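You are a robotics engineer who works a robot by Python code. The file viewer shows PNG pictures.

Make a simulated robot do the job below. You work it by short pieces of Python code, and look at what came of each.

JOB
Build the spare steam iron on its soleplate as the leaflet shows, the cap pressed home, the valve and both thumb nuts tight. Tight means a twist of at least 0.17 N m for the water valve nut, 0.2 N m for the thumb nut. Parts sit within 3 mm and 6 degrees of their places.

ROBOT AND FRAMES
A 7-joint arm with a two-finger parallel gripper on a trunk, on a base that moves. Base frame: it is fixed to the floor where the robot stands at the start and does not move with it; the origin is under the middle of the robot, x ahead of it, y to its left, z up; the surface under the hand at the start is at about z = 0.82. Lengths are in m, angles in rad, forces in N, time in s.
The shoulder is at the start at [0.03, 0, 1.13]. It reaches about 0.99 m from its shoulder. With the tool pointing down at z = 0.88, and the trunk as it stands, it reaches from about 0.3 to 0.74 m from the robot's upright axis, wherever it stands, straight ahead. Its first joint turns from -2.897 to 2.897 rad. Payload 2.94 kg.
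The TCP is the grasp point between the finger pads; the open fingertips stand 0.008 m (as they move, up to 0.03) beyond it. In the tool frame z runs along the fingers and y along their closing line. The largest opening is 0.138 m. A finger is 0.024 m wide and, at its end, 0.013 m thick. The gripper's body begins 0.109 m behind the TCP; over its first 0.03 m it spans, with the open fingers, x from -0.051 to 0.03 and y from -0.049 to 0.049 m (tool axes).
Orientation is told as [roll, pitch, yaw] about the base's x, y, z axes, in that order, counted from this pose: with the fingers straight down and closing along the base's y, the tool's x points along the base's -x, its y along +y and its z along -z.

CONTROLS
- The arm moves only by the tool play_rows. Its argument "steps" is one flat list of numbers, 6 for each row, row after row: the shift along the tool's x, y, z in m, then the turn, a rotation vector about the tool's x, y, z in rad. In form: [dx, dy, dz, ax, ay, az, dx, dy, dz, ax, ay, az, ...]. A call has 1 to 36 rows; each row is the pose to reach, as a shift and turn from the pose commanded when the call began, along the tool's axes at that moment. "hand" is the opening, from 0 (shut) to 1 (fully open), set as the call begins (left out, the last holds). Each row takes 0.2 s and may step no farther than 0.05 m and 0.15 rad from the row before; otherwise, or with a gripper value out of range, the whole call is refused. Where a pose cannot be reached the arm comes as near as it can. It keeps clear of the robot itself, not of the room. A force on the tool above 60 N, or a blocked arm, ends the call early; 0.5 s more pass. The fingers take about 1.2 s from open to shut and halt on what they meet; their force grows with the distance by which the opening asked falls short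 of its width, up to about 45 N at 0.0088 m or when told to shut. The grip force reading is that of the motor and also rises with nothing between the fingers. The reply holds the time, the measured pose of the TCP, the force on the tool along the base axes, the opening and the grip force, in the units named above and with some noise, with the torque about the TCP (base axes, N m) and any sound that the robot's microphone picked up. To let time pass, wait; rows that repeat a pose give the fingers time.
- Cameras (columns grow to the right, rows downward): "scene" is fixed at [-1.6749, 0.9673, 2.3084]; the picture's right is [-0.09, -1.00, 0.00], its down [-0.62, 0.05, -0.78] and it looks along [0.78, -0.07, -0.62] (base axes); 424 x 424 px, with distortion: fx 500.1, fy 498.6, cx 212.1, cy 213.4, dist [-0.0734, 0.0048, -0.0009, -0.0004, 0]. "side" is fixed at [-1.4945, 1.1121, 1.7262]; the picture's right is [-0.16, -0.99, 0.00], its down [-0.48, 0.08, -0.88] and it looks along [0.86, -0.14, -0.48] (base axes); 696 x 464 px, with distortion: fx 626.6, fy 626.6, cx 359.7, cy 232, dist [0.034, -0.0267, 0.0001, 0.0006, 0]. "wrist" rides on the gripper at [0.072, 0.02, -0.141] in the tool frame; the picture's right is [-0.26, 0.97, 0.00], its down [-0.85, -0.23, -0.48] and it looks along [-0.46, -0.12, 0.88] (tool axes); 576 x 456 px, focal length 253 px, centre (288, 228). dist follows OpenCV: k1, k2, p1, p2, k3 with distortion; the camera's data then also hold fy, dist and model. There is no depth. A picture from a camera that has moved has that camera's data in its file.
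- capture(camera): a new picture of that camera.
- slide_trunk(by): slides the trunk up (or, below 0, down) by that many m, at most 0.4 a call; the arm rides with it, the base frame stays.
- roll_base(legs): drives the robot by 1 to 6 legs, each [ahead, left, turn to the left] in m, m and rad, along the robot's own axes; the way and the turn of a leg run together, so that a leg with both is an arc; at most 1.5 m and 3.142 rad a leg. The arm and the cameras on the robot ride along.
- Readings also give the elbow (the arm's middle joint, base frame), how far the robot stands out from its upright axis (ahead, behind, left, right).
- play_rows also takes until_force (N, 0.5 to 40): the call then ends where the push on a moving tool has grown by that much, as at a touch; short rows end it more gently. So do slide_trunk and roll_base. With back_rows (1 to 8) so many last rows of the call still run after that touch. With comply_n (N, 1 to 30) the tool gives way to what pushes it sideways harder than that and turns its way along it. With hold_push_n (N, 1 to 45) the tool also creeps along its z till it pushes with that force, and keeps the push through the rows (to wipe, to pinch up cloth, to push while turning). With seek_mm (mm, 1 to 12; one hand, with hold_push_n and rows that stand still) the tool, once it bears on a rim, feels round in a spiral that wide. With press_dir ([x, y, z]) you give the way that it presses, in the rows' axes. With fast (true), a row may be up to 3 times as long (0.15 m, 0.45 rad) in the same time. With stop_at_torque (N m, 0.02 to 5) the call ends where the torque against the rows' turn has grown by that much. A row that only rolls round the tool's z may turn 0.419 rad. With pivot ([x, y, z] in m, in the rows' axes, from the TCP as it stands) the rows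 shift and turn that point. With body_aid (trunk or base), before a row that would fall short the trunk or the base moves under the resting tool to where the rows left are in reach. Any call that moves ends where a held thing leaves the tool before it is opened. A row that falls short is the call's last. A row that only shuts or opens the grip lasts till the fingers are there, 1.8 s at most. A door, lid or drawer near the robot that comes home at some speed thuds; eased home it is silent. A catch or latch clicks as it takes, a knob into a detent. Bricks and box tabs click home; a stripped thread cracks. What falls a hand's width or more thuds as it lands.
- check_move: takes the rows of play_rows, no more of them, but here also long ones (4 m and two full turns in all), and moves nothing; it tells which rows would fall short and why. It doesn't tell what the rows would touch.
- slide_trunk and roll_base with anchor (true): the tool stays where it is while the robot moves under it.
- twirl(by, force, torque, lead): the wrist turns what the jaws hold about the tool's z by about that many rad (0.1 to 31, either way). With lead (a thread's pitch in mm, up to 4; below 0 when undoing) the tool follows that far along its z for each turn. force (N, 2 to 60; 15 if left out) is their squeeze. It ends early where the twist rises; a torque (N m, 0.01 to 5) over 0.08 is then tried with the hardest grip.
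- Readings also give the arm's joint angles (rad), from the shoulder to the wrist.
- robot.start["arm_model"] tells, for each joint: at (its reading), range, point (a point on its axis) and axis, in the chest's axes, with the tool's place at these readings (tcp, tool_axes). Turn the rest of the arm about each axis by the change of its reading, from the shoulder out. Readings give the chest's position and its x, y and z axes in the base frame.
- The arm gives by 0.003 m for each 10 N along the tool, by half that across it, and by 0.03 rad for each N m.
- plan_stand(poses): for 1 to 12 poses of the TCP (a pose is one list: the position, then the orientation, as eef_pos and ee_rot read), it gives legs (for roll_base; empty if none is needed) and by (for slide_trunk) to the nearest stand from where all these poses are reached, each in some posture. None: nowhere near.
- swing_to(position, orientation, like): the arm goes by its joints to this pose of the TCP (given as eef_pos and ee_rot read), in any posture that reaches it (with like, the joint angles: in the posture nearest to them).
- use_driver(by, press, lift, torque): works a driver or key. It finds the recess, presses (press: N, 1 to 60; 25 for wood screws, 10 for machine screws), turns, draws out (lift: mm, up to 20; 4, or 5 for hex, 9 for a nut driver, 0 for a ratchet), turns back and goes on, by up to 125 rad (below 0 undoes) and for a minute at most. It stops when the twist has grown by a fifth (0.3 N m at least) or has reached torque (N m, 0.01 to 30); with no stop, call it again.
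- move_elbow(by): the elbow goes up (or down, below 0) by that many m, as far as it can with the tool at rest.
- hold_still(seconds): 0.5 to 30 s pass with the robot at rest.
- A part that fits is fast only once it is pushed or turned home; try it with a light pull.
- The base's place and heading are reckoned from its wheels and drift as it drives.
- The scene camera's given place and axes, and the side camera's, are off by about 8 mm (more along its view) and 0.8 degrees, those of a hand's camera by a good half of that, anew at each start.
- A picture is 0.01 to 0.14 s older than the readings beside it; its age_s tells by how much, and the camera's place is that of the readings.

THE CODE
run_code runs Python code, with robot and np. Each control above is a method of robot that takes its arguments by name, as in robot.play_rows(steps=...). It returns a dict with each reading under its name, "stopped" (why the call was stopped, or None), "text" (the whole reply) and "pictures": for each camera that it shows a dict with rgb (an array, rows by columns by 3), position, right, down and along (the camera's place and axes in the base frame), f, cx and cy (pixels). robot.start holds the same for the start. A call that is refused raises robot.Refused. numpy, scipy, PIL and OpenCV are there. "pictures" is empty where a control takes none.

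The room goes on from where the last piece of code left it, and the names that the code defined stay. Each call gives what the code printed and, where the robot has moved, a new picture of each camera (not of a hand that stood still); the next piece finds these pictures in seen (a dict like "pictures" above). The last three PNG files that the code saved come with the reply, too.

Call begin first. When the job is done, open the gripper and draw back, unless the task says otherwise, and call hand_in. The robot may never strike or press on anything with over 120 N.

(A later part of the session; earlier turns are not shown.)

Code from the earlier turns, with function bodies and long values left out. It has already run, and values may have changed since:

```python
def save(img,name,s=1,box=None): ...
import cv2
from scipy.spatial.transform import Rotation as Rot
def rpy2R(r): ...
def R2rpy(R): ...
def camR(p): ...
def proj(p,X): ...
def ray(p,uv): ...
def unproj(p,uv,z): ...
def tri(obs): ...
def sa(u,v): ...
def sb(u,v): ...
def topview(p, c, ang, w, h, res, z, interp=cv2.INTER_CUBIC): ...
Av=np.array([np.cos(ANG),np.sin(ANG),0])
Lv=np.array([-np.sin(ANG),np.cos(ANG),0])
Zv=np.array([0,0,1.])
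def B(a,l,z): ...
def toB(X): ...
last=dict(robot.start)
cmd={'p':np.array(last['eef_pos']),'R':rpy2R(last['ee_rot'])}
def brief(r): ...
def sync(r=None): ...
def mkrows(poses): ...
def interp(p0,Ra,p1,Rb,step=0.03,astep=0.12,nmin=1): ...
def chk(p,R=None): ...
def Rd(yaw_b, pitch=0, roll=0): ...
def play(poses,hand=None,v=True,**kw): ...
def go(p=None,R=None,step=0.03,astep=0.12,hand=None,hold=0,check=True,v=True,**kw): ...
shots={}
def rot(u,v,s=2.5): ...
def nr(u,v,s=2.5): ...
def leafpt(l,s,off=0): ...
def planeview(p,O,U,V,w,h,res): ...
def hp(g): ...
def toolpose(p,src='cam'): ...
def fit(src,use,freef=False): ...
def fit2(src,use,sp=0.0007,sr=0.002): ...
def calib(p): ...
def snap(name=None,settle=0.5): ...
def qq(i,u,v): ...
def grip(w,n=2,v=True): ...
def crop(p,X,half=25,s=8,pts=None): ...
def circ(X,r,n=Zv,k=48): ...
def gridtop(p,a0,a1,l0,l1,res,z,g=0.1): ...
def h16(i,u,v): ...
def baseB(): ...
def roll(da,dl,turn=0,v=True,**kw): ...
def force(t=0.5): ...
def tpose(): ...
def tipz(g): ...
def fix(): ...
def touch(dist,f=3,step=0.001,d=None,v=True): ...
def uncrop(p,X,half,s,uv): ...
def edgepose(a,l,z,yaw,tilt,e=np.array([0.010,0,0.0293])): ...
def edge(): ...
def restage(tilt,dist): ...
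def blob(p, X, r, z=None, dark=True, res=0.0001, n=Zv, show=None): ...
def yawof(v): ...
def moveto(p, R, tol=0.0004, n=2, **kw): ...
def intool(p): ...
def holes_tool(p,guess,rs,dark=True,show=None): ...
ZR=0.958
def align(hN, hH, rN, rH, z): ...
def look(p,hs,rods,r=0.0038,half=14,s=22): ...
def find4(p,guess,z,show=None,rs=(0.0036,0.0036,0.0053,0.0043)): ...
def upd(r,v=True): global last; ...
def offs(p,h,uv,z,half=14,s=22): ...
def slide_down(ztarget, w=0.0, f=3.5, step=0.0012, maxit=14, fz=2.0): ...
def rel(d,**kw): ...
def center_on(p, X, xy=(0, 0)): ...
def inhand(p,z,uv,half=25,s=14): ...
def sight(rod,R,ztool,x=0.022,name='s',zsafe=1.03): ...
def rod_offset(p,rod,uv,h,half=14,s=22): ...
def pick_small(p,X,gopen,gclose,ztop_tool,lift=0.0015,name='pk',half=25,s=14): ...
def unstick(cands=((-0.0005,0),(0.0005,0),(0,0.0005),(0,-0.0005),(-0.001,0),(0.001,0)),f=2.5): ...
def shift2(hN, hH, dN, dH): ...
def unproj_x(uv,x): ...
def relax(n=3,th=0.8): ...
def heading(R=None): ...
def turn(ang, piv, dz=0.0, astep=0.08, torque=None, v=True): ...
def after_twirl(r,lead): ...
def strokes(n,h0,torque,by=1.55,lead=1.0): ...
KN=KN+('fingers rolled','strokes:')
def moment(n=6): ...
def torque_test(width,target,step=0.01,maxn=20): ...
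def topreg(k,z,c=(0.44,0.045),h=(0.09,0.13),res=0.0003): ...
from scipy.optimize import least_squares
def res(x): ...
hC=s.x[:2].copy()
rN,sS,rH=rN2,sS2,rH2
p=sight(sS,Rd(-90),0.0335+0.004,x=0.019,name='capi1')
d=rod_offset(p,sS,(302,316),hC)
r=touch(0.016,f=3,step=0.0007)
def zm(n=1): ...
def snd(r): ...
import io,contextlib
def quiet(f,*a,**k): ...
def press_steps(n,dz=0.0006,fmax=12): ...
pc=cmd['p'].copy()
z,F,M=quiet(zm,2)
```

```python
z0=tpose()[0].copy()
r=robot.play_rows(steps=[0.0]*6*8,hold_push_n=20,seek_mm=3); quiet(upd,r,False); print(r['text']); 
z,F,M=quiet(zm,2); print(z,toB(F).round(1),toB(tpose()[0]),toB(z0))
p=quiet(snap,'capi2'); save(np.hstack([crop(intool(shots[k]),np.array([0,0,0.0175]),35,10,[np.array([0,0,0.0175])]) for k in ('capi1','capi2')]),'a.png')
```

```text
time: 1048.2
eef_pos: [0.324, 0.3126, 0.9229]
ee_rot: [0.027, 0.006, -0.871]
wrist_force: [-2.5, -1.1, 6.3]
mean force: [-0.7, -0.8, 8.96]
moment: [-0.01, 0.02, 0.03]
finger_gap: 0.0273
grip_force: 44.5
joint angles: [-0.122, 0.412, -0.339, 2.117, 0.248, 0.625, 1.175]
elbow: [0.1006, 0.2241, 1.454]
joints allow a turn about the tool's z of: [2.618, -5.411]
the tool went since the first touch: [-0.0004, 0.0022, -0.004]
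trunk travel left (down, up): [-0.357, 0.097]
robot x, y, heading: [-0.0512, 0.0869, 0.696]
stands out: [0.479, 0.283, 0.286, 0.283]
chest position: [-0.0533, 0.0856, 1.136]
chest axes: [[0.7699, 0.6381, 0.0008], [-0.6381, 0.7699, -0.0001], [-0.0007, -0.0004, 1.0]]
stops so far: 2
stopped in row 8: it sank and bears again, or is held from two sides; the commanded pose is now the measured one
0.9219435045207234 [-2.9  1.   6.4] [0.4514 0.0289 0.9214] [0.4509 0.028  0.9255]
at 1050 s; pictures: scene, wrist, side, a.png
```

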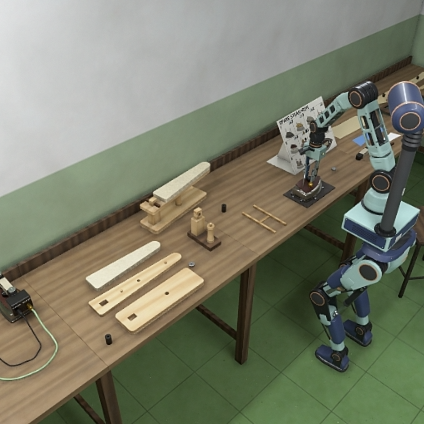

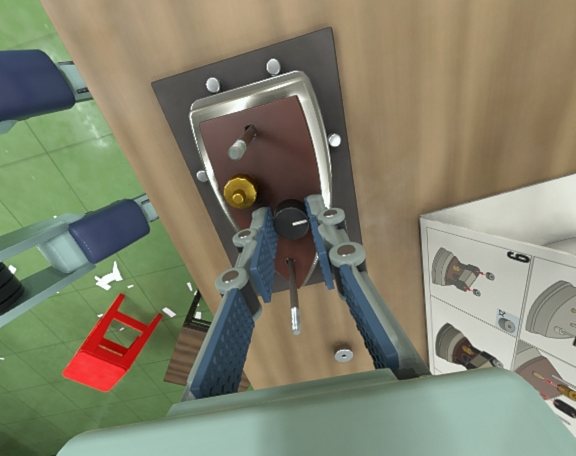

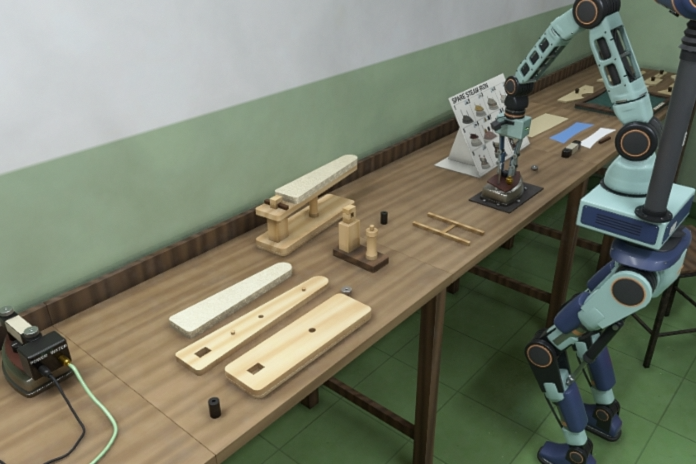

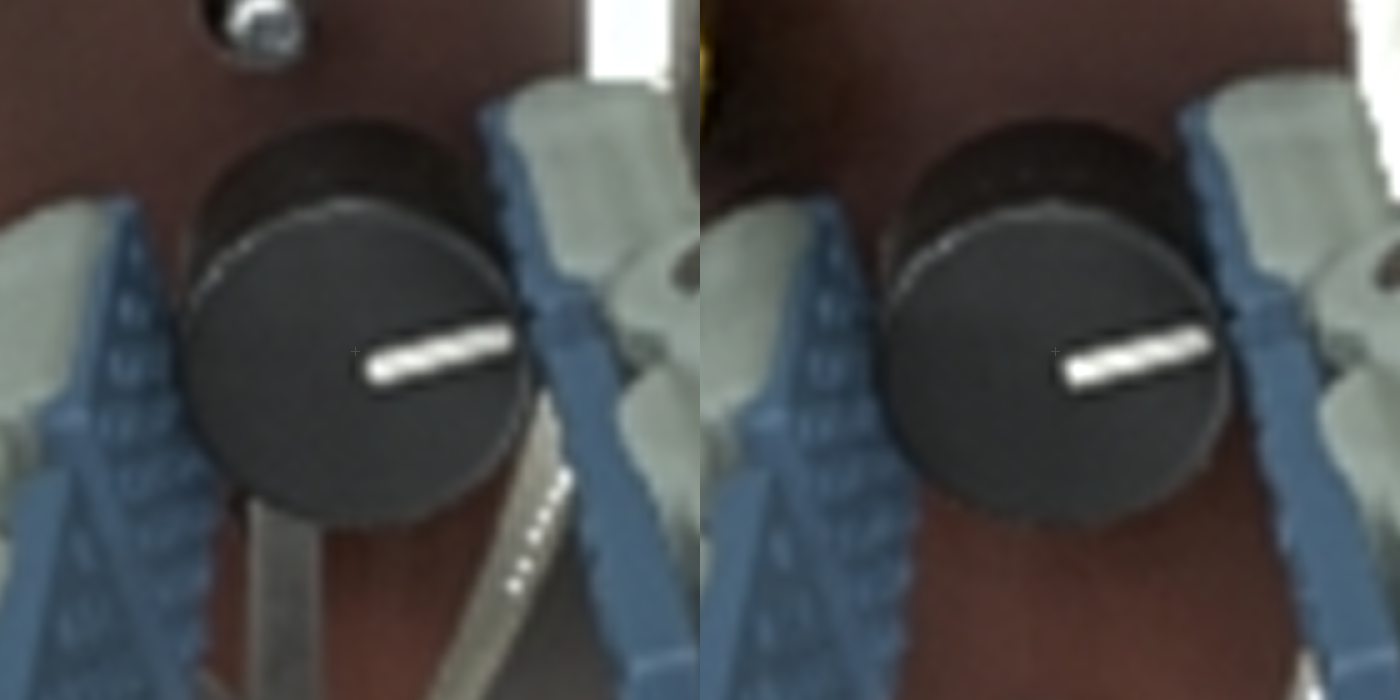

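```python
quiet(force); fix()
piv=cmd['p']+cmd['R']@np.array([hC[0],hC[1],0.031]); Rn=Rd(-91)
quiet(go,piv-Rn@np.array([hC[0],hC[1],0.031]),Rn,astep=0.01,check=False,v=False)
for i in range(3):
    z,F,M=quiet(zm,2); print('z %.4f'%z,toB(F).round(1),M.round(2),last['ee_rot'])
    lat=np.array([F[0],F[1],0])
    if np.linalg.norm(lat)<1: break
    quiet(go,cmd['p']+lat*0.0003,check=False,v=False)
press_steps(14,dz=0.001,fmax=28); print(last['ee_rot'])
```

```text
z 0.9233 [-3.1  0.   7.8] [-0.02 -0.   -0.  ] [-0.008, 0.001, -0.885]
z 0.9233 [-3.2 -0.4  7.2] [-0.02  0.   -0.  ] [-0.008, 0.001, -0.885]
z 0.9219 [-0.2  0.8  6.1] [ 0.07 -0.04 -0.01] [-0.004, 0.003, -0.883]
cmd 0.9209 z 0.9222 F(a,l,z) [-0.6  0.7  7. ] gap 0.0273 []
cmd 0.9199 z 0.9217 F(a,l,z) [-0.2  1.1  9.3] gap 0.0273 []
cmd 0.9189 z 0.9219 F(a,l,z) [-0.4  1.8  9.8] gap 0.0273 []
cmd 0.9179 z 0.9199 F(a,l,z) [-1.8  0.3 13.7] gap 0.0273 []
cmd 0.9169 z 0.9196 F(a,l,z) [-2.2  0.3 15.2] gap 0.0273 []
cmd 0.9159 z 0.9194 F(a,l,z) [-2.3  0.4 16.8] gap 0.0273 []
cmd 0.9149 z 0.9193 F(a,l,z) [-2.3  0.4 17.3] gap 0.0273 []
cmd 0.9139 z 0.9185 F(a,l,z) [-3.9  2.1 19.8] gap 0.0273 []
cmd 0.9129 z 0.9190 F(a,l,z) [-2.7  1.1 19.4] gap 0.0273 []
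cmd 0.9119 z 0.9188 F(a,l,z) [-3.2  0.9 21.6] gap 0.0273 []
cmd 0.9109 z 0.9193 F(a,l,z) [-4.7 -0.4 24.7] gap 0.0273 []
cmd 0.9099 z 0.9178 F(a,l,z) [-4.8 -0.3 26.2] gap 0.0276 []
cmd 0.9089 z 0.9183 F(a,l,z) [-3.7  1.1 26.8] gap 0.0276 []
cmd 0.9079 z 0.9170 F(a,l,z) [-5.1 -0.  28.8] gap 0.0276 []
[0.011, 0.001, -0.89]
at 1068 s; pictures: scene, wrist, side
```

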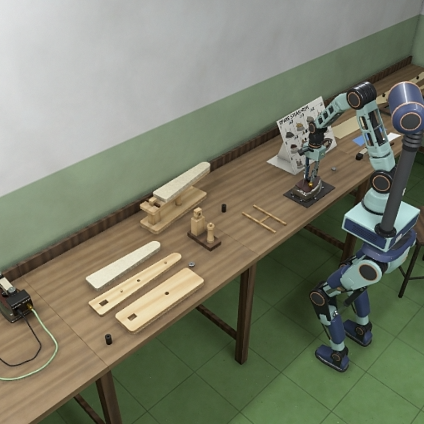

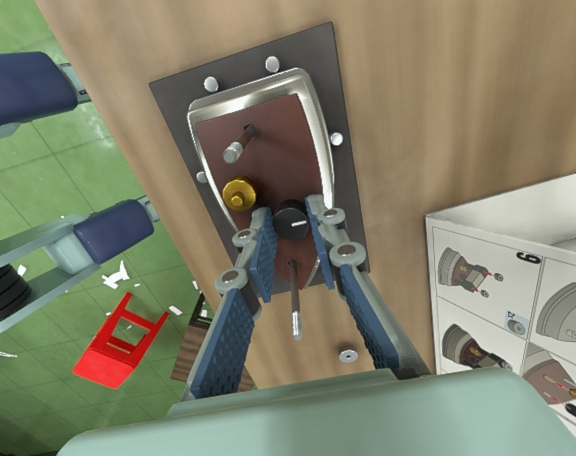

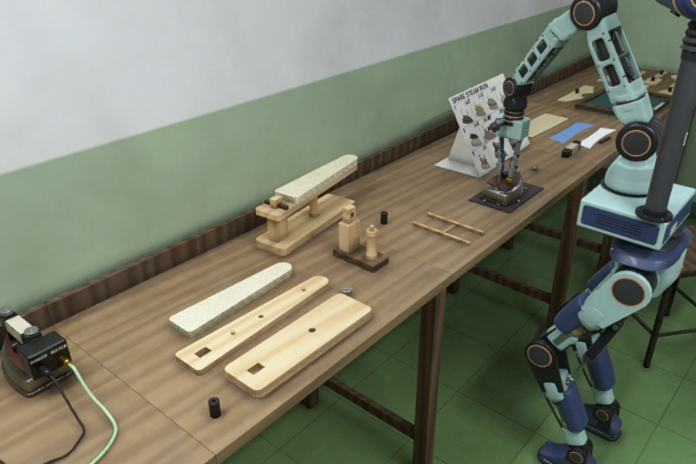

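```python
p=quiet(snap,'capi3'); print(last['chest position'],last['chest axes'])
for k in range(12):
    quiet(go,cmd['p']+0.0012*Zv,check=False,v=False); z,F,M=quiet(zm); print('cmd %.4f z %.4f'%(cmd['p'][2],z),toB(F).round(1),last['finger_gap'])
    if F[2]<1: break
p=quiet(snap,'capi4'); print(last['ee_rot'])
save(np.hstack([crop(intool(shots[k]),np.array([0,0,0.0175]),25,10,[np.array([0,0,0.0175])]) for k in ('capi1','capi3','capi4')]),'a.png')
```

```text
[-0.0524, 0.085, 1.1377] [[0.7699, 0.6381, 0.0026], [-0.6381, 0.7699, -0.0003], [-0.0022, -0.0014, 1.0]]
cmd 0.9091 z 0.9172 [-4.6 -0.7 25.1] 0.0276
cmd 0.9103 z 0.9170 [-3.2  1.  23.1] 0.0276
cmd 0.9115 z 0.9169 [-2.8  0.7 19.6] 0.0276
cmd 0.9127 z 0.9180 [-3.8 -0.6 19.8] 0.0276
cmd 0.9139 z 0.9182 [-3.8 -0.9 17.7] 0.0276
cmd 0.9151 z 0.9191 [-3.1 -1.2 13.9] 0.0276
cmd 0.9163 z 0.9192 [-3.3 -0.9 13.2] 0.0276
cmd 0.9175 z 0.9195 [-2.7 -1.1 10.8] 0.0276
cmd 0.9187 z 0.9195 [-2.8 -1.3 11.5] 0.0276
cmd 0.9199 z 0.9207 [-1.8 -0.8  8.5] 0.0276
cmd 0.9211 z 0.9211 [-0.6 -0.7  6.1] 0.0276
cmd 0.9223 z 0.9216 [-0.4 -0.2  3.2] 0.0276
[0.0, 0.002, -0.887]
at 1079 s; pictures: scene, wrist, side, a.png
```

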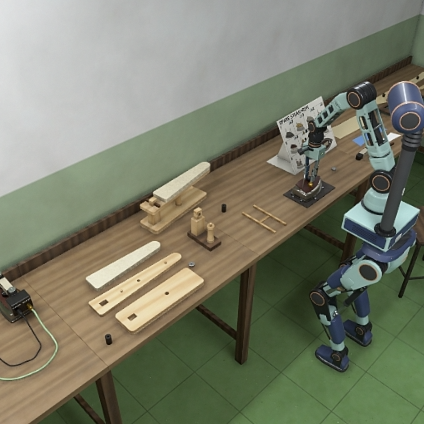

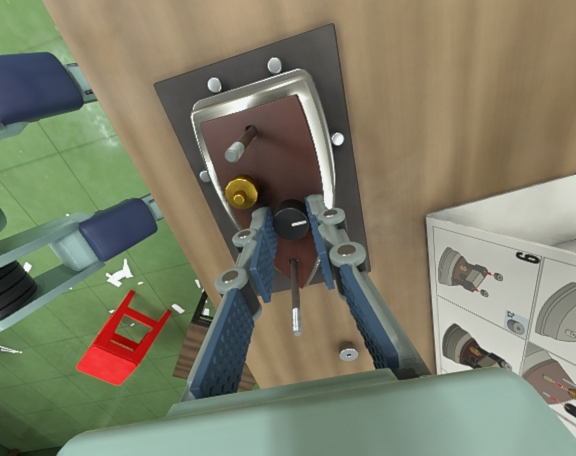

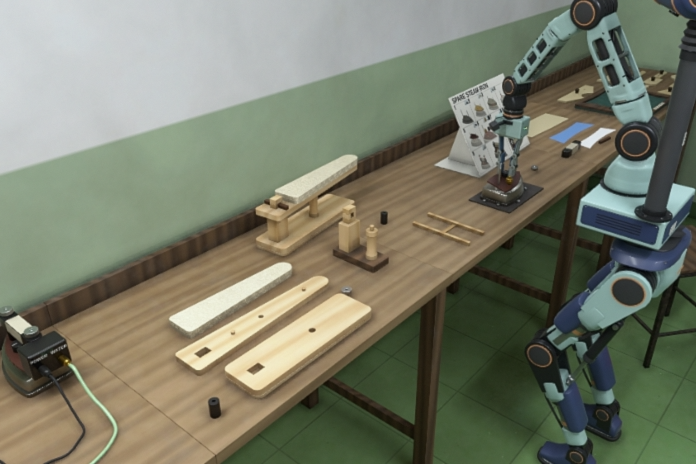

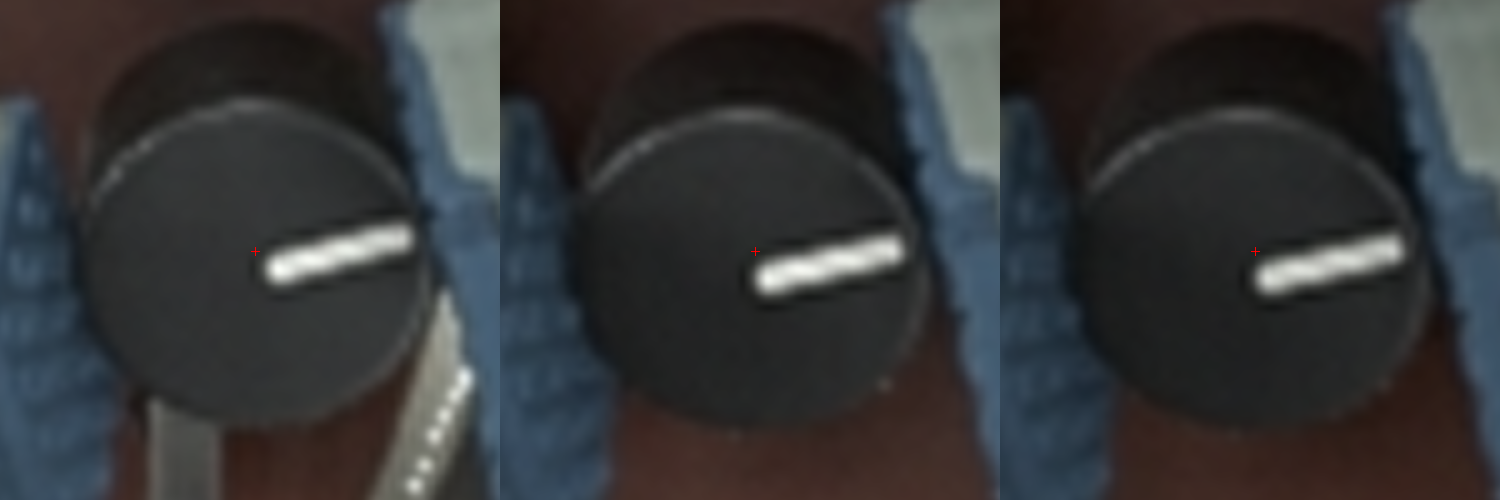

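```python
p1=shots['capi1']
pts=[((217,105),ZR),((283,299),ZR-0.001),((228,166),0.907),((206,56),0.836),((267,36),0.836),((331,116),0.836),((145,56),0.824),((286,62),0.881),((195,91),0.881),((341,341),0.8305),((418,198),0.82)]
P3=np.array([unproj(p1,np.array(u,float),z) for u,z in pts])
def track(pa,pb,P3,hw=7):
    out=[]
    ga=cv2.cvtColor(pa['rgb'],cv2.COLOR_RGB2GRAY); gb=cv2.cvtColor(pb['rgb'],cv2.COLOR_RGB2GRAY)
    ua=np.array([proj(pa,X) for X in P3],np.float32); ub=np.array([proj(pb,X) for X in P3],np.float32)
    o,st,er=cv2.calcOpticalFlowPyrLK(ga,gb,ua,ub.copy(),winSize=(2*hw+1,2*hw+1),maxLevel=1,flags=cv2.OPTFLOW_USE_INITIAL_FLOW)
    return o,ub
def repose(pb,P3,o):
    def mk(x):
        q=dict(pb); Rr=Rot.from_rotvec(x[3:]).as_matrix(); c=pb['tp']
        q['position']=Rr@(np.array(pb['position'])-c)+c+x[:3]
        for k in('right','down','along'): q[k]=Rr@np.array(pb[k])
        return q
    s=least_squares(lambda x:(proj(mk(x),P3)-o).ravel(),np.zeros(6),x_scale=0.001,loss='soft_l1',f_scale=0.4)
    return s
for k in('capi2','capi3','capi4'):
    o,ub=track(p1,shots[k],P3); s=repose(shots[k],P3,o)
    print(k,'tp',toB(shots[k]['tp']),'->',toB(shots[k]['tp']+s.x[:3]),'rot',s.x[3:].round(4),'res',np.abs(s.fun).reshape(-1,2).max(1).round(1))
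print(toB(p1['tp']),p1['eef_pos'])
```

```text
capi2 tp [0.4515 0.0288 0.9214] -> [0.4506 0.0297 0.9213] rot [0.0008 0.0044 0.0017] res [0.2 0.6 0.1 0.2 0.4 0.4 0.4 0.8 4.6 0.5 0.1]
capi3 tp [0.4508 0.0313 0.9166] -> [0.4495 0.0282 0.9164] rot [ 0.018  -0.0016  0.0044] res [0.6 1.6 4.1 0.3 0.5 0.2 0.5 1.6 4.  2.5 1. ]
capi4 tp [0.4497 0.0313 0.9218] -> [0.4496 0.0289 0.9233] rot [0.0132 0.0042 0.0039] res [ 1.   0.5 25.8  1.6  0.9  0.4  3.4  1.7  5.9  0.5  2.2]
[0.4523 0.0107 0.9301] [0.3391 0.2991 0.9299]
at 1079 s; pictures: none, as the robot has not moved
```

```python
p4=shots['capi4']
pts=[((232,153),ZR),((297,331),ZR-0.001),((238,196),0.907),((213,84),0.836),((274,64),0.836),((337,139),0.836),((155,84),0.824),((333,25),0.824),((297,96),0.881),((201,123),0.881),((348,354),0.8305),((427,215),0.82),((251,130),0.881),((203,176),0.836)]
P3=np.array([unproj(p4,np.array(u,float),z) for u,z in pts])
for k in('capi2','capi3'):
    o,ub=track(p4,shots[k],P3,6); s=repose(shots[k],P3,o)
    print(k,'tp',toB(shots[k]['tp']),'->',toB(shots[k]['tp']+s.x[:3]),'rot',s.x[3:].round(4),'res',np.abs(s.fun).reshape(-1,2).max(1).round(1))
    print((o-np.array([u for u,z in pts])).round(1).tolist())
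print(toB(p4['tp']))
save(np.hstack([cv2.resize(shots[k]['rgb'][60:360,170:370],None,fx=2.6,fy=2.6,interpolation=cv2.INTER_CUBIC) for k in('capi2','capi3','capi4')]),'a.png')
```

```text
capi2 tp [0.4515 0.0288 0.9214] -> [0.4502 0.0314 0.9231] rot [-0.0011  0.002   0.001 ] res [ 0.9  4.9  0.2  0.4  0.4  0.2  0.7  4.9  0.3 14.8  0.2  0.9  7.3  0.2]
[[2.9, -2.1], [-0.3, 3.7], [-0.8, -0.8], [-1.6, -0.1], [-1.3, 1.4], [-3.0, 1.4], [-1.4, -0.5], [-1.6, 9.0], [-0.4, 1.0], [6.1, 14.3], [-5.1, 0.7], [-6.4, 0.4], [6.8, 4.4], [-2.9, -0.1]]
capi3 tp [0.4508 0.0313 0.9166] -> [0.4501 0.0307 0.9183] rot [-0.0005 -0.0006  0.0008] res [0.2 0.5 0.1 0.3 0.3 0.1 0.4 0.3 0.9 0.8 0.1 0.5 0.5 0.2]
[[-2.1, 0.6], [0.2, 4.6], [-2.1, 1.6], [-3.6, -0.6], [-2.3, -1.2], [-1.2, 0.0], [-4.4, -0.3], [-1.9, -1.1], [-0.5, -0.9], [-3.1, 0.9], [-0.6, 1.5], [-0.7, -0.2], [-1.7, -0.1], [-3.2, 1.2]]
[0.4497 0.0313 0.9218]
at 1079 s; pictures: a.png
```

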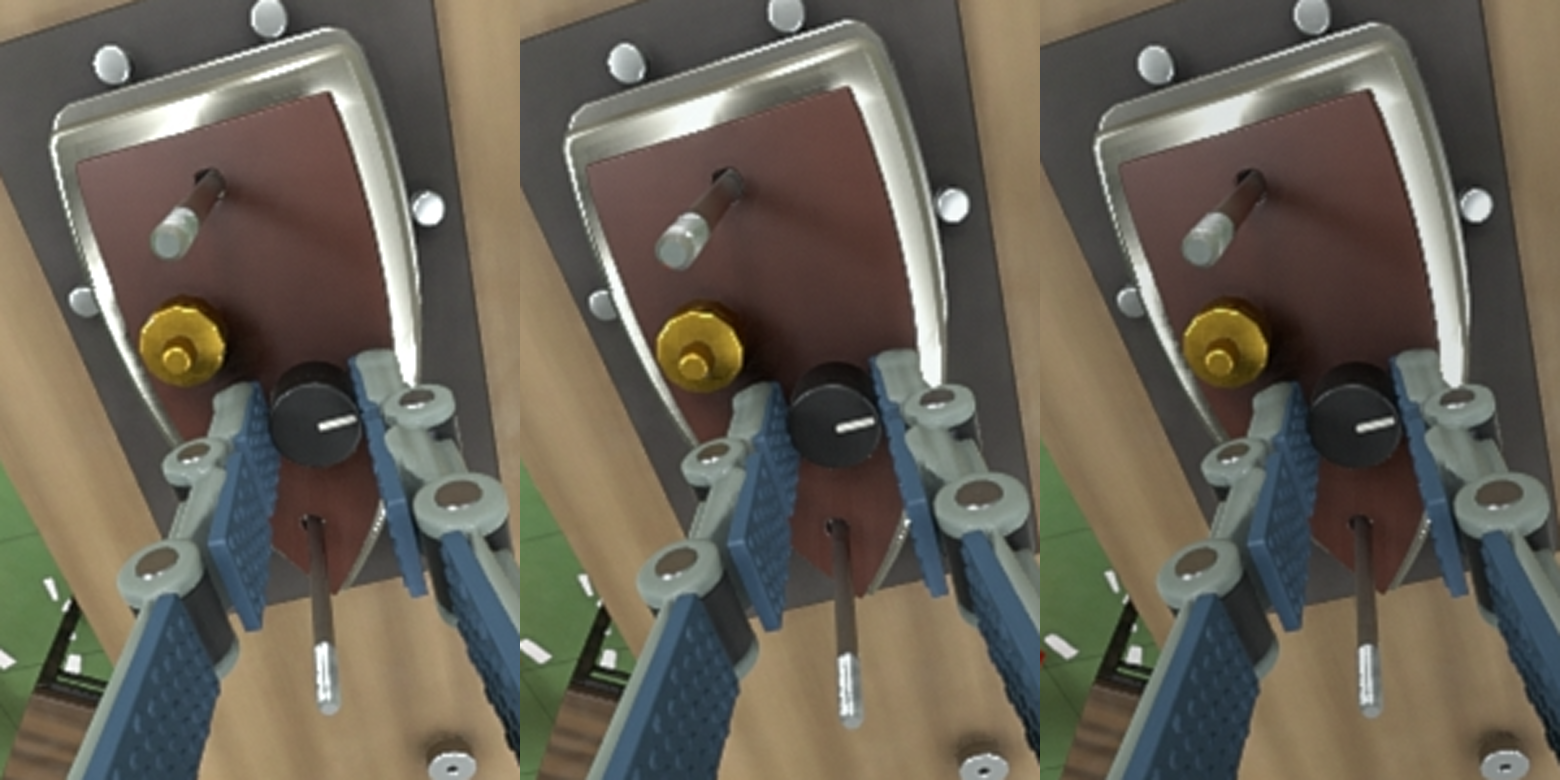

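```python
for k in range(8):
    r=quiet(go,cmd['p']+0.0008*Zv,check=False,v=False); z,F,M=quiet(zm); print('cmd %.4f z %.4f'%(cmd['p'][2],z),toB(F).round(1),last['finger_gap'],[x for x in snd(r) if 'stops so far' not in x])
    if F[2]<-4: break
p=quiet(snap,'capi5')
save(np.hstack([crop(intool(shots[k]),np.array([0,0,0.0175]),25,10,[np.array([0,0,0.0175])]) for k in ('capi1','capi4','capi5')]),'a.png')
```

```text
cmd 0.9231 z 0.9220 [ 0.3 -0.4  1. ] 0.0276 []
cmd 0.9239 z 0.9221 [ 1.4 -1.3  0.3] 0.0276 []
cmd 0.9247 z 0.9227 [ 1.1 -0.6 -0.9] 0.0276 []
cmd 0.9255 z 0.9236 [ 1.4 -1.3  0.1] 0.0276 []
cmd 0.9263 z 0.9248 [-0.1  0.   0.4] 0.0276 []
cmd 0.9271 z 0.9255 [0.  0.1 0.4] 0.0276 []
cmd 0.9279 z 0.9255 [-0.2 -0.3 -0. ] 0.0276 []
cmd 0.9287 z 0.9263 [-0.1 -0.3  0. ] 0.0276 []
at 1087 s; pictures: scene, wrist, side, a.png
```

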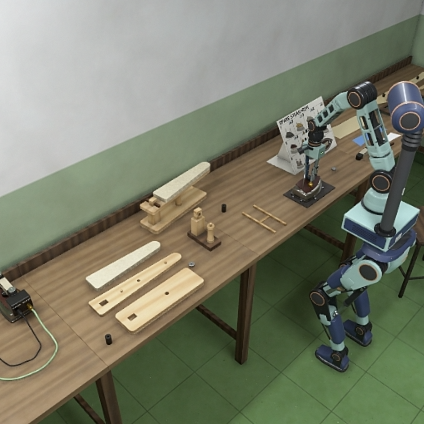

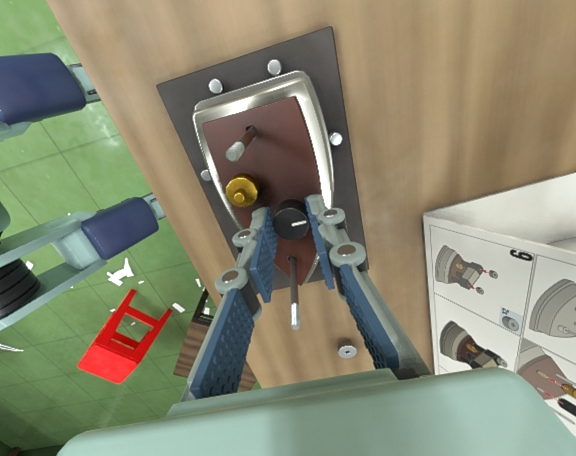

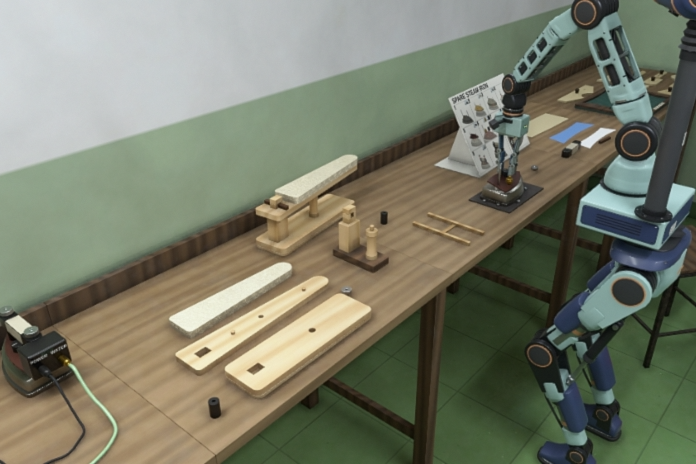

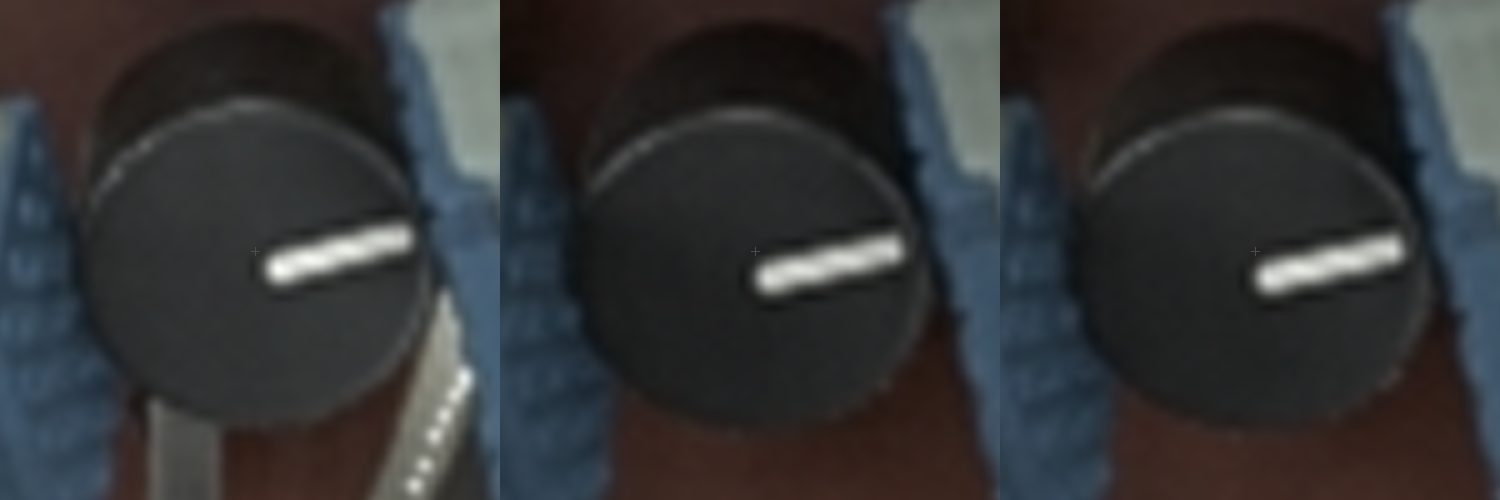

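```python
pIn=cmd['p'].copy(); RIn=cmd['R'].copy(); tIn=tpose()[0].copy()
quiet(rel,0.006*Zv,step=0.002); quiet(rel,-0.020*Lv,step=0.006); p=quiet(snap,'capi6')
a1=crop(p,sS,14,22,[sS])
quiet(rel,0.10*Zv,step=0.015); quiet(go,B(0.47,-0.12,1.03),Rd(-90),v=False); p=quiet(snap,'capi7')
save(np.hstack([crop(intool(shots[k]),np.array([0,0,0.0175]),25,14,[np.array([0,0,0.0175])]) for k in ('pkb','capi7')]),'a.png'); save(a1,'b.png'); print(last['finger_gap'])
```

```text
0.0276
at 1094 s; pictures: scene, wrist, side, a.png, b.png
```

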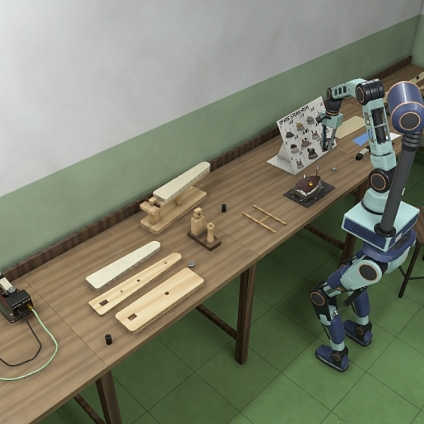

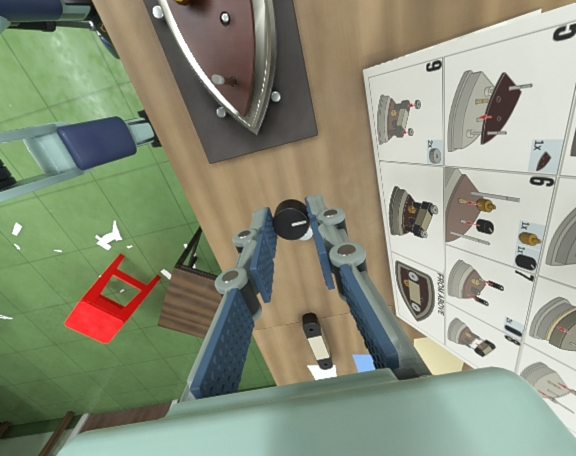

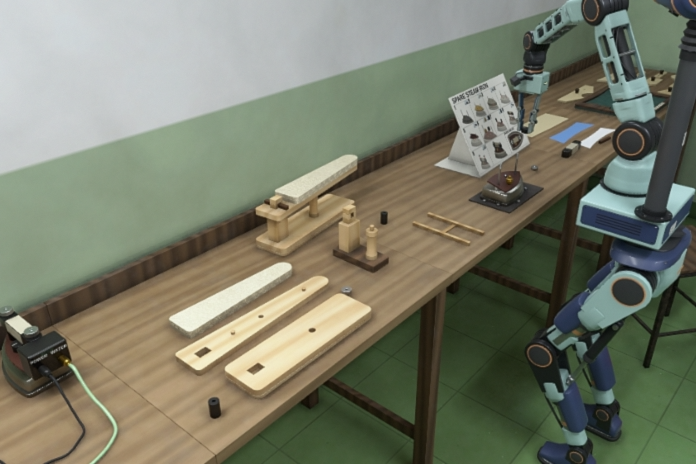

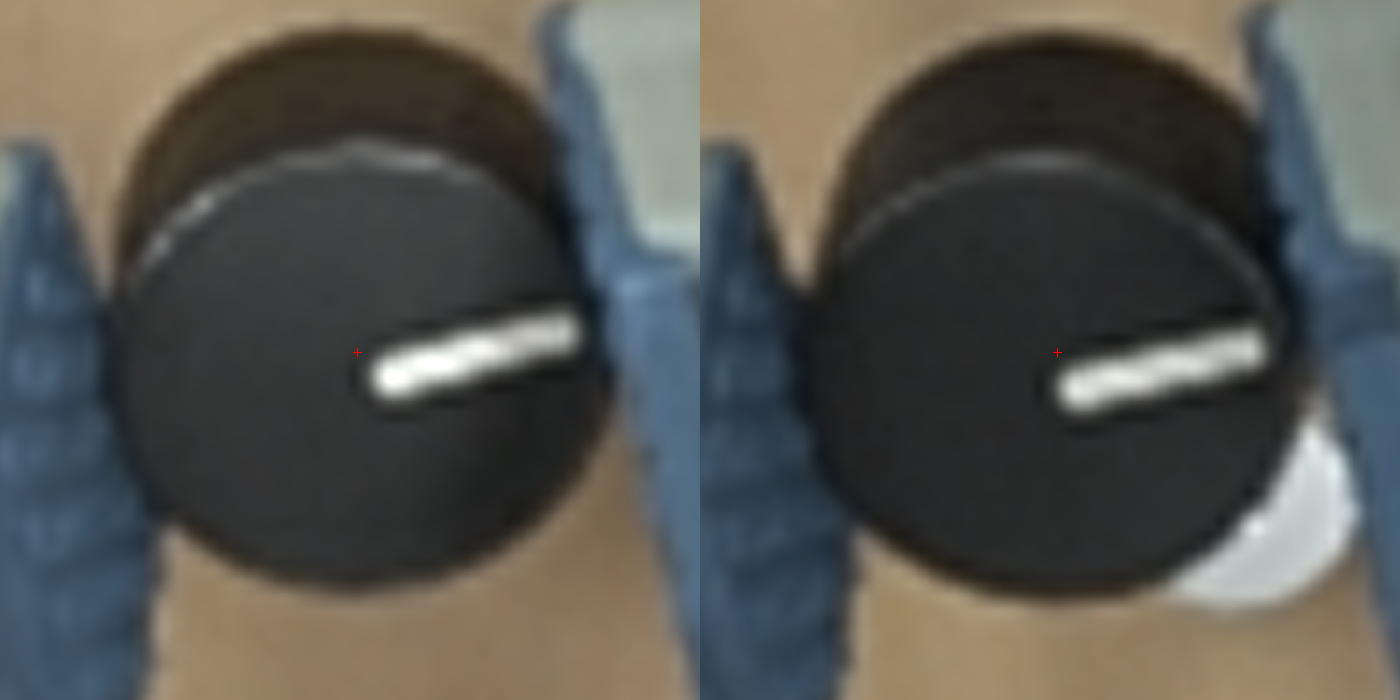

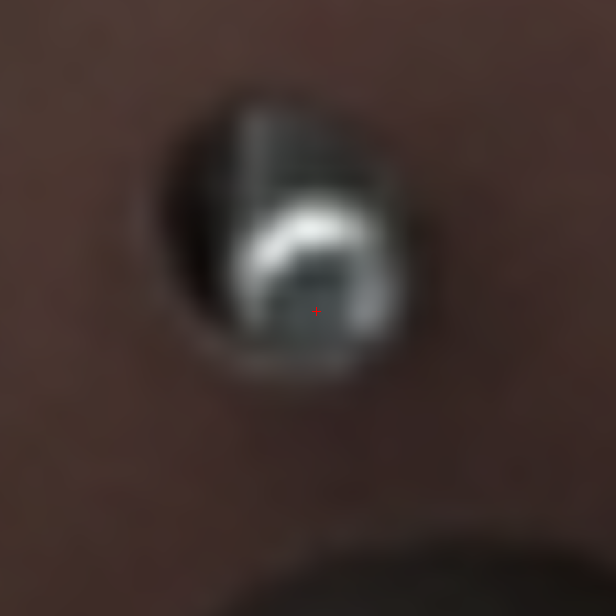

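```python
ims=[]
for k,zt_ in (('capi2',0.9231),('capi3',0.9183)):
    q=intool(shots[k]); c={'capi2':(170+181/2.6,60+347/2.6),'capi3':(170+180/2.6,60+351/2.6)}[k]
    V=unproj(q,np.array(c),zt_-0.897); print(k,'valve in tool',V)
    g=0.0138
    tip=np.array([[0.012,-g,0.0295],[0.012,-g-0.013,0.0295],[-0.012,-g-0.013,0.0295],[-0.012,-g,0.0295],[0.012,-g,0.0295]])
    th=np.linspace(0,2*np.pi,40); cv=V+0.0114*np.stack([np.cos(th),np.sin(th),0*th],1)
    t2=tip.copy(); t2[:,2]=V[2]
    ims.append(crop(q,np.array([0.015,-0.022,0.022]),35,10,[tip,cv,t2]))
save(np.hstack(ims),'a.png')
save(np.hstack([crop(intool(shots[k]),np.array([0.015,-0.022,0.022]),35,10) for k in('capi3','capi7')]),'b.png')
```

```text
capi2 valve in tool [ 0.0273 -0.0305  0.0261]
capi3 valve in tool [ 0.0278 -0.0298  0.0213]
at 1094 s; pictures: a.png, b.png
```

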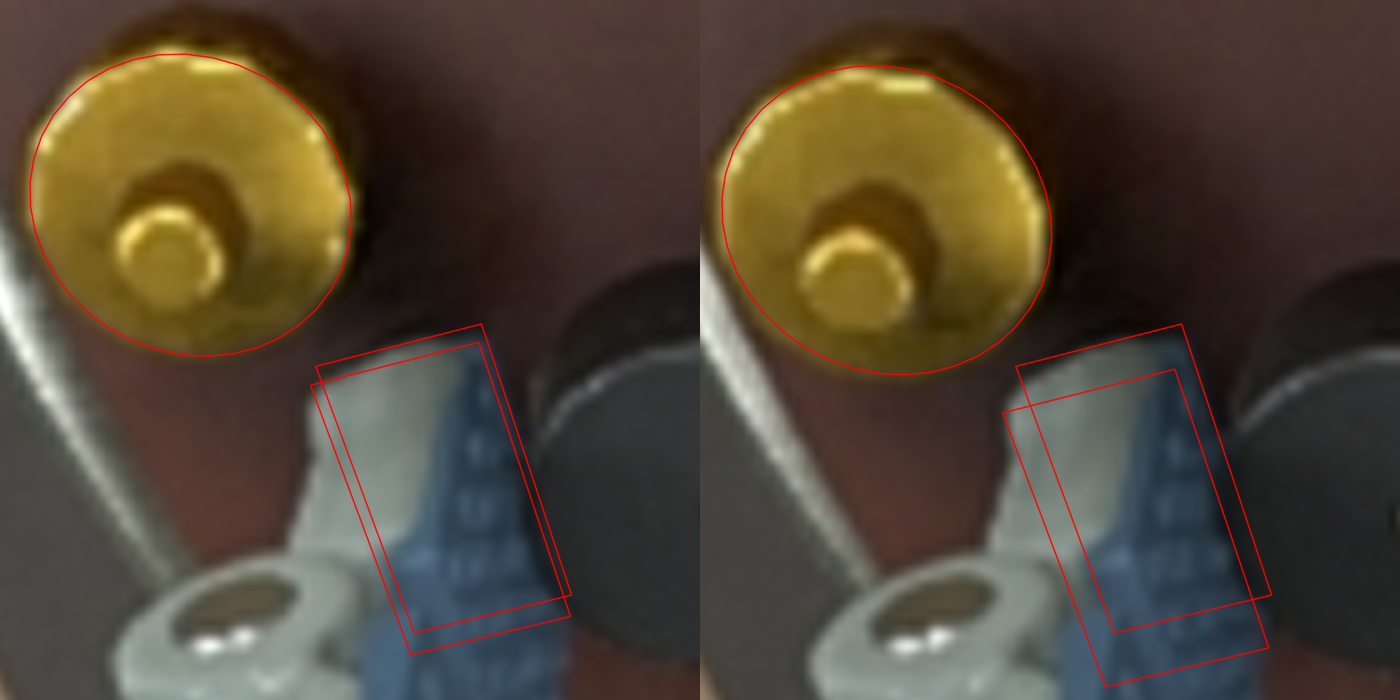

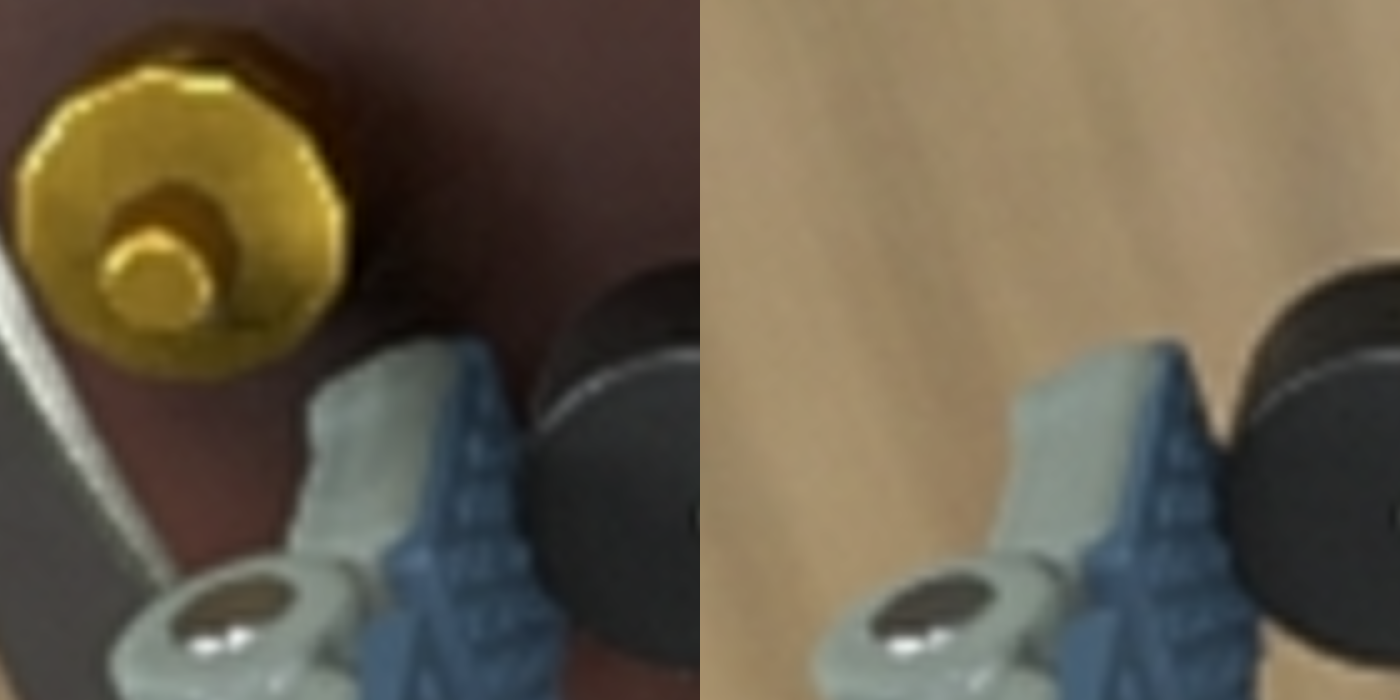

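```python
quiet(go,B(0.46,-0.155,0.95),Rd(-90),v=False); quiet(go,B(0.46,-0.155,0.862),Rd(-90),step=0.015,v=False)
r=touch(0.014,f=3,step=0.0008); print(quiet(zm))
quiet(grip,0.034,n=2); p=quiet(snap,'capt0'); quiet(grip,0.013,n=3); print(quiet(zm),last['finger_gap'])
quiet(rel,0.02*Zv,step=0.008); p=quiet(snap,'capt1')
save(np.hstack([crop(intool(shots[k]),np.array([0,0,0.0175]),25,14,[np.array([0,0,0.0175])]) for k in ('capt0','capt1')]),'a.png')
```

```text
! 1099.7 stops so far: 2
TOUCH stopped in row 12: the force on the tool at [ 0.4602 -0.1548  0.8535] F [0.7, -0.5, 0.7] M [0.01, -0.02, 0.0] gap 0.0276 []
(np.float64(0.8539055197691939), array([ 0.51, -0.09,  0.54]), array([ 0.  ,  0.02, -0.02]))
(np.float64(0.8539023744946052), array([ 0.03, -0.04, -0.07]), array([0.  , 0.02, 0.01])) 0.027
at 1105 s; pictures: scene, wrist, side, a.png
```

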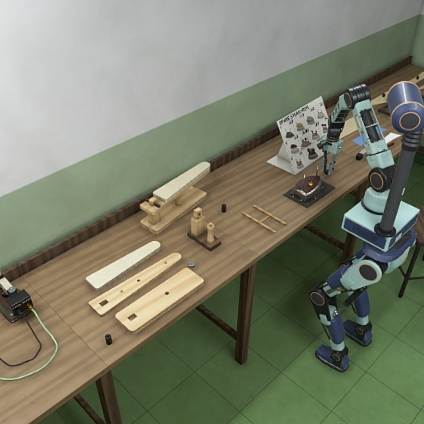

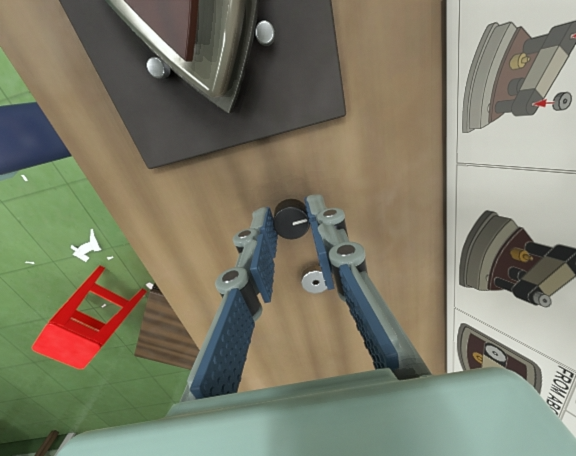

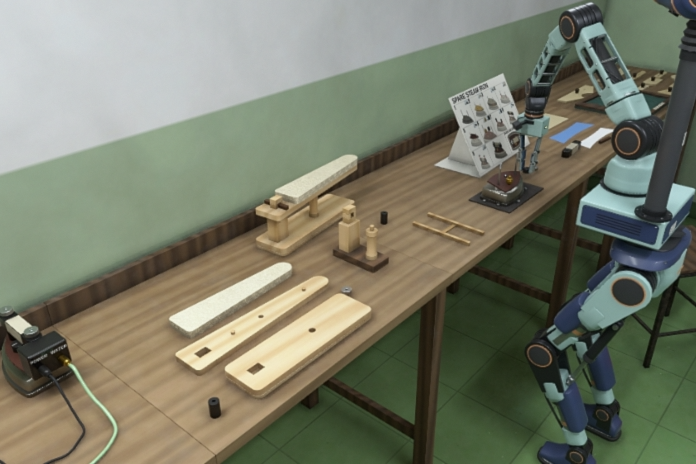

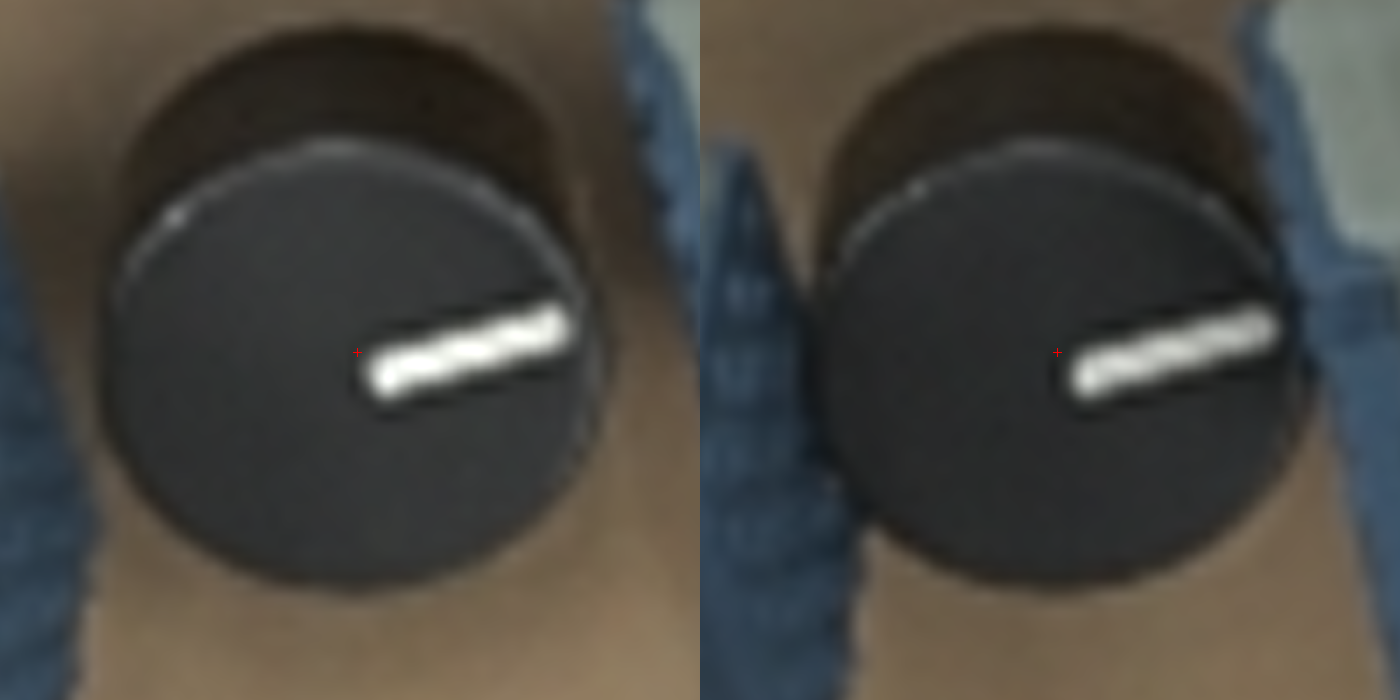

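```python
hC=np.array([-0.0015,-0.0001])
quiet(go,B(0.46,-0.155,1.03),step=0.025,v=False)
p=quiet(sight,sS,Rd(-92),0.0335+0.0045,x=0.018,name='capi8')
def goldc(p,guess,z,hw=22):
    u=proj(p,guess); u0,v0=int(u[0])-hw,int(u[1])-hw; im=p['rgb'][v0:v0+2*hw,u0:u0+2*hw].astype(float)
    m=np.clip(((im[...,0]+im[...,1])/2-im[...,2]-45)/25,0,1); yy,xx=np.mgrid[:2*hw,:2*hw]
    return np.array([u0+(m*xx).sum()/m.sum(),v0+(m*yy).sum()/m.sum()]),m.sum()
vS=sS+B(-0.0306,0.0289,0.005)
for k in('capi1','capi2','capi4','capi5','capi6','capi8'):
    pp=shots[k]; c,n=goldc(pp,vS,0.897); zt_=np.mean([pp['tp'][2],pp['eef_pos'][2]]); print(k,c.round(1),n.round(),unproj(intool(pp),c,zt_-0.897),toB(unproj(pp,c,0.897)),'head %.1f'%heading(pp['tR']))
```

```text
capi1 [230.8 162.6] 802.0 [ 0.0482 -0.0304  0.033 ] [0.4217 0.0587 0.897 ] head -89.8
capi2 [239.  191.3] 723.0 [ 0.0292 -0.0301  0.0252] [0.4224 0.0586 0.897 ] head -90.0
capi4 [240.  191.1] 621.0 [ 0.0293 -0.0292  0.0246] [0.4209 0.061  0.897 ] head -90.9
capi5 [240.2 189.8] 595.0 [ 0.0288 -0.0301  0.0294] [0.4221 0.0599 0.897 ] head -90.8
capi6 [233.8 162. ] 779.0 [ 0.0476 -0.0289  0.0355] [0.4224 0.0591 0.897 ] head -90.9
capi8 [231.6 164.2] 776.0 [ 0.0467 -0.0308  0.0347] [0.4212 0.0595 0.897 ] head -92.0
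at 1111 s; pictures: scene, wrist, side, a.png
```

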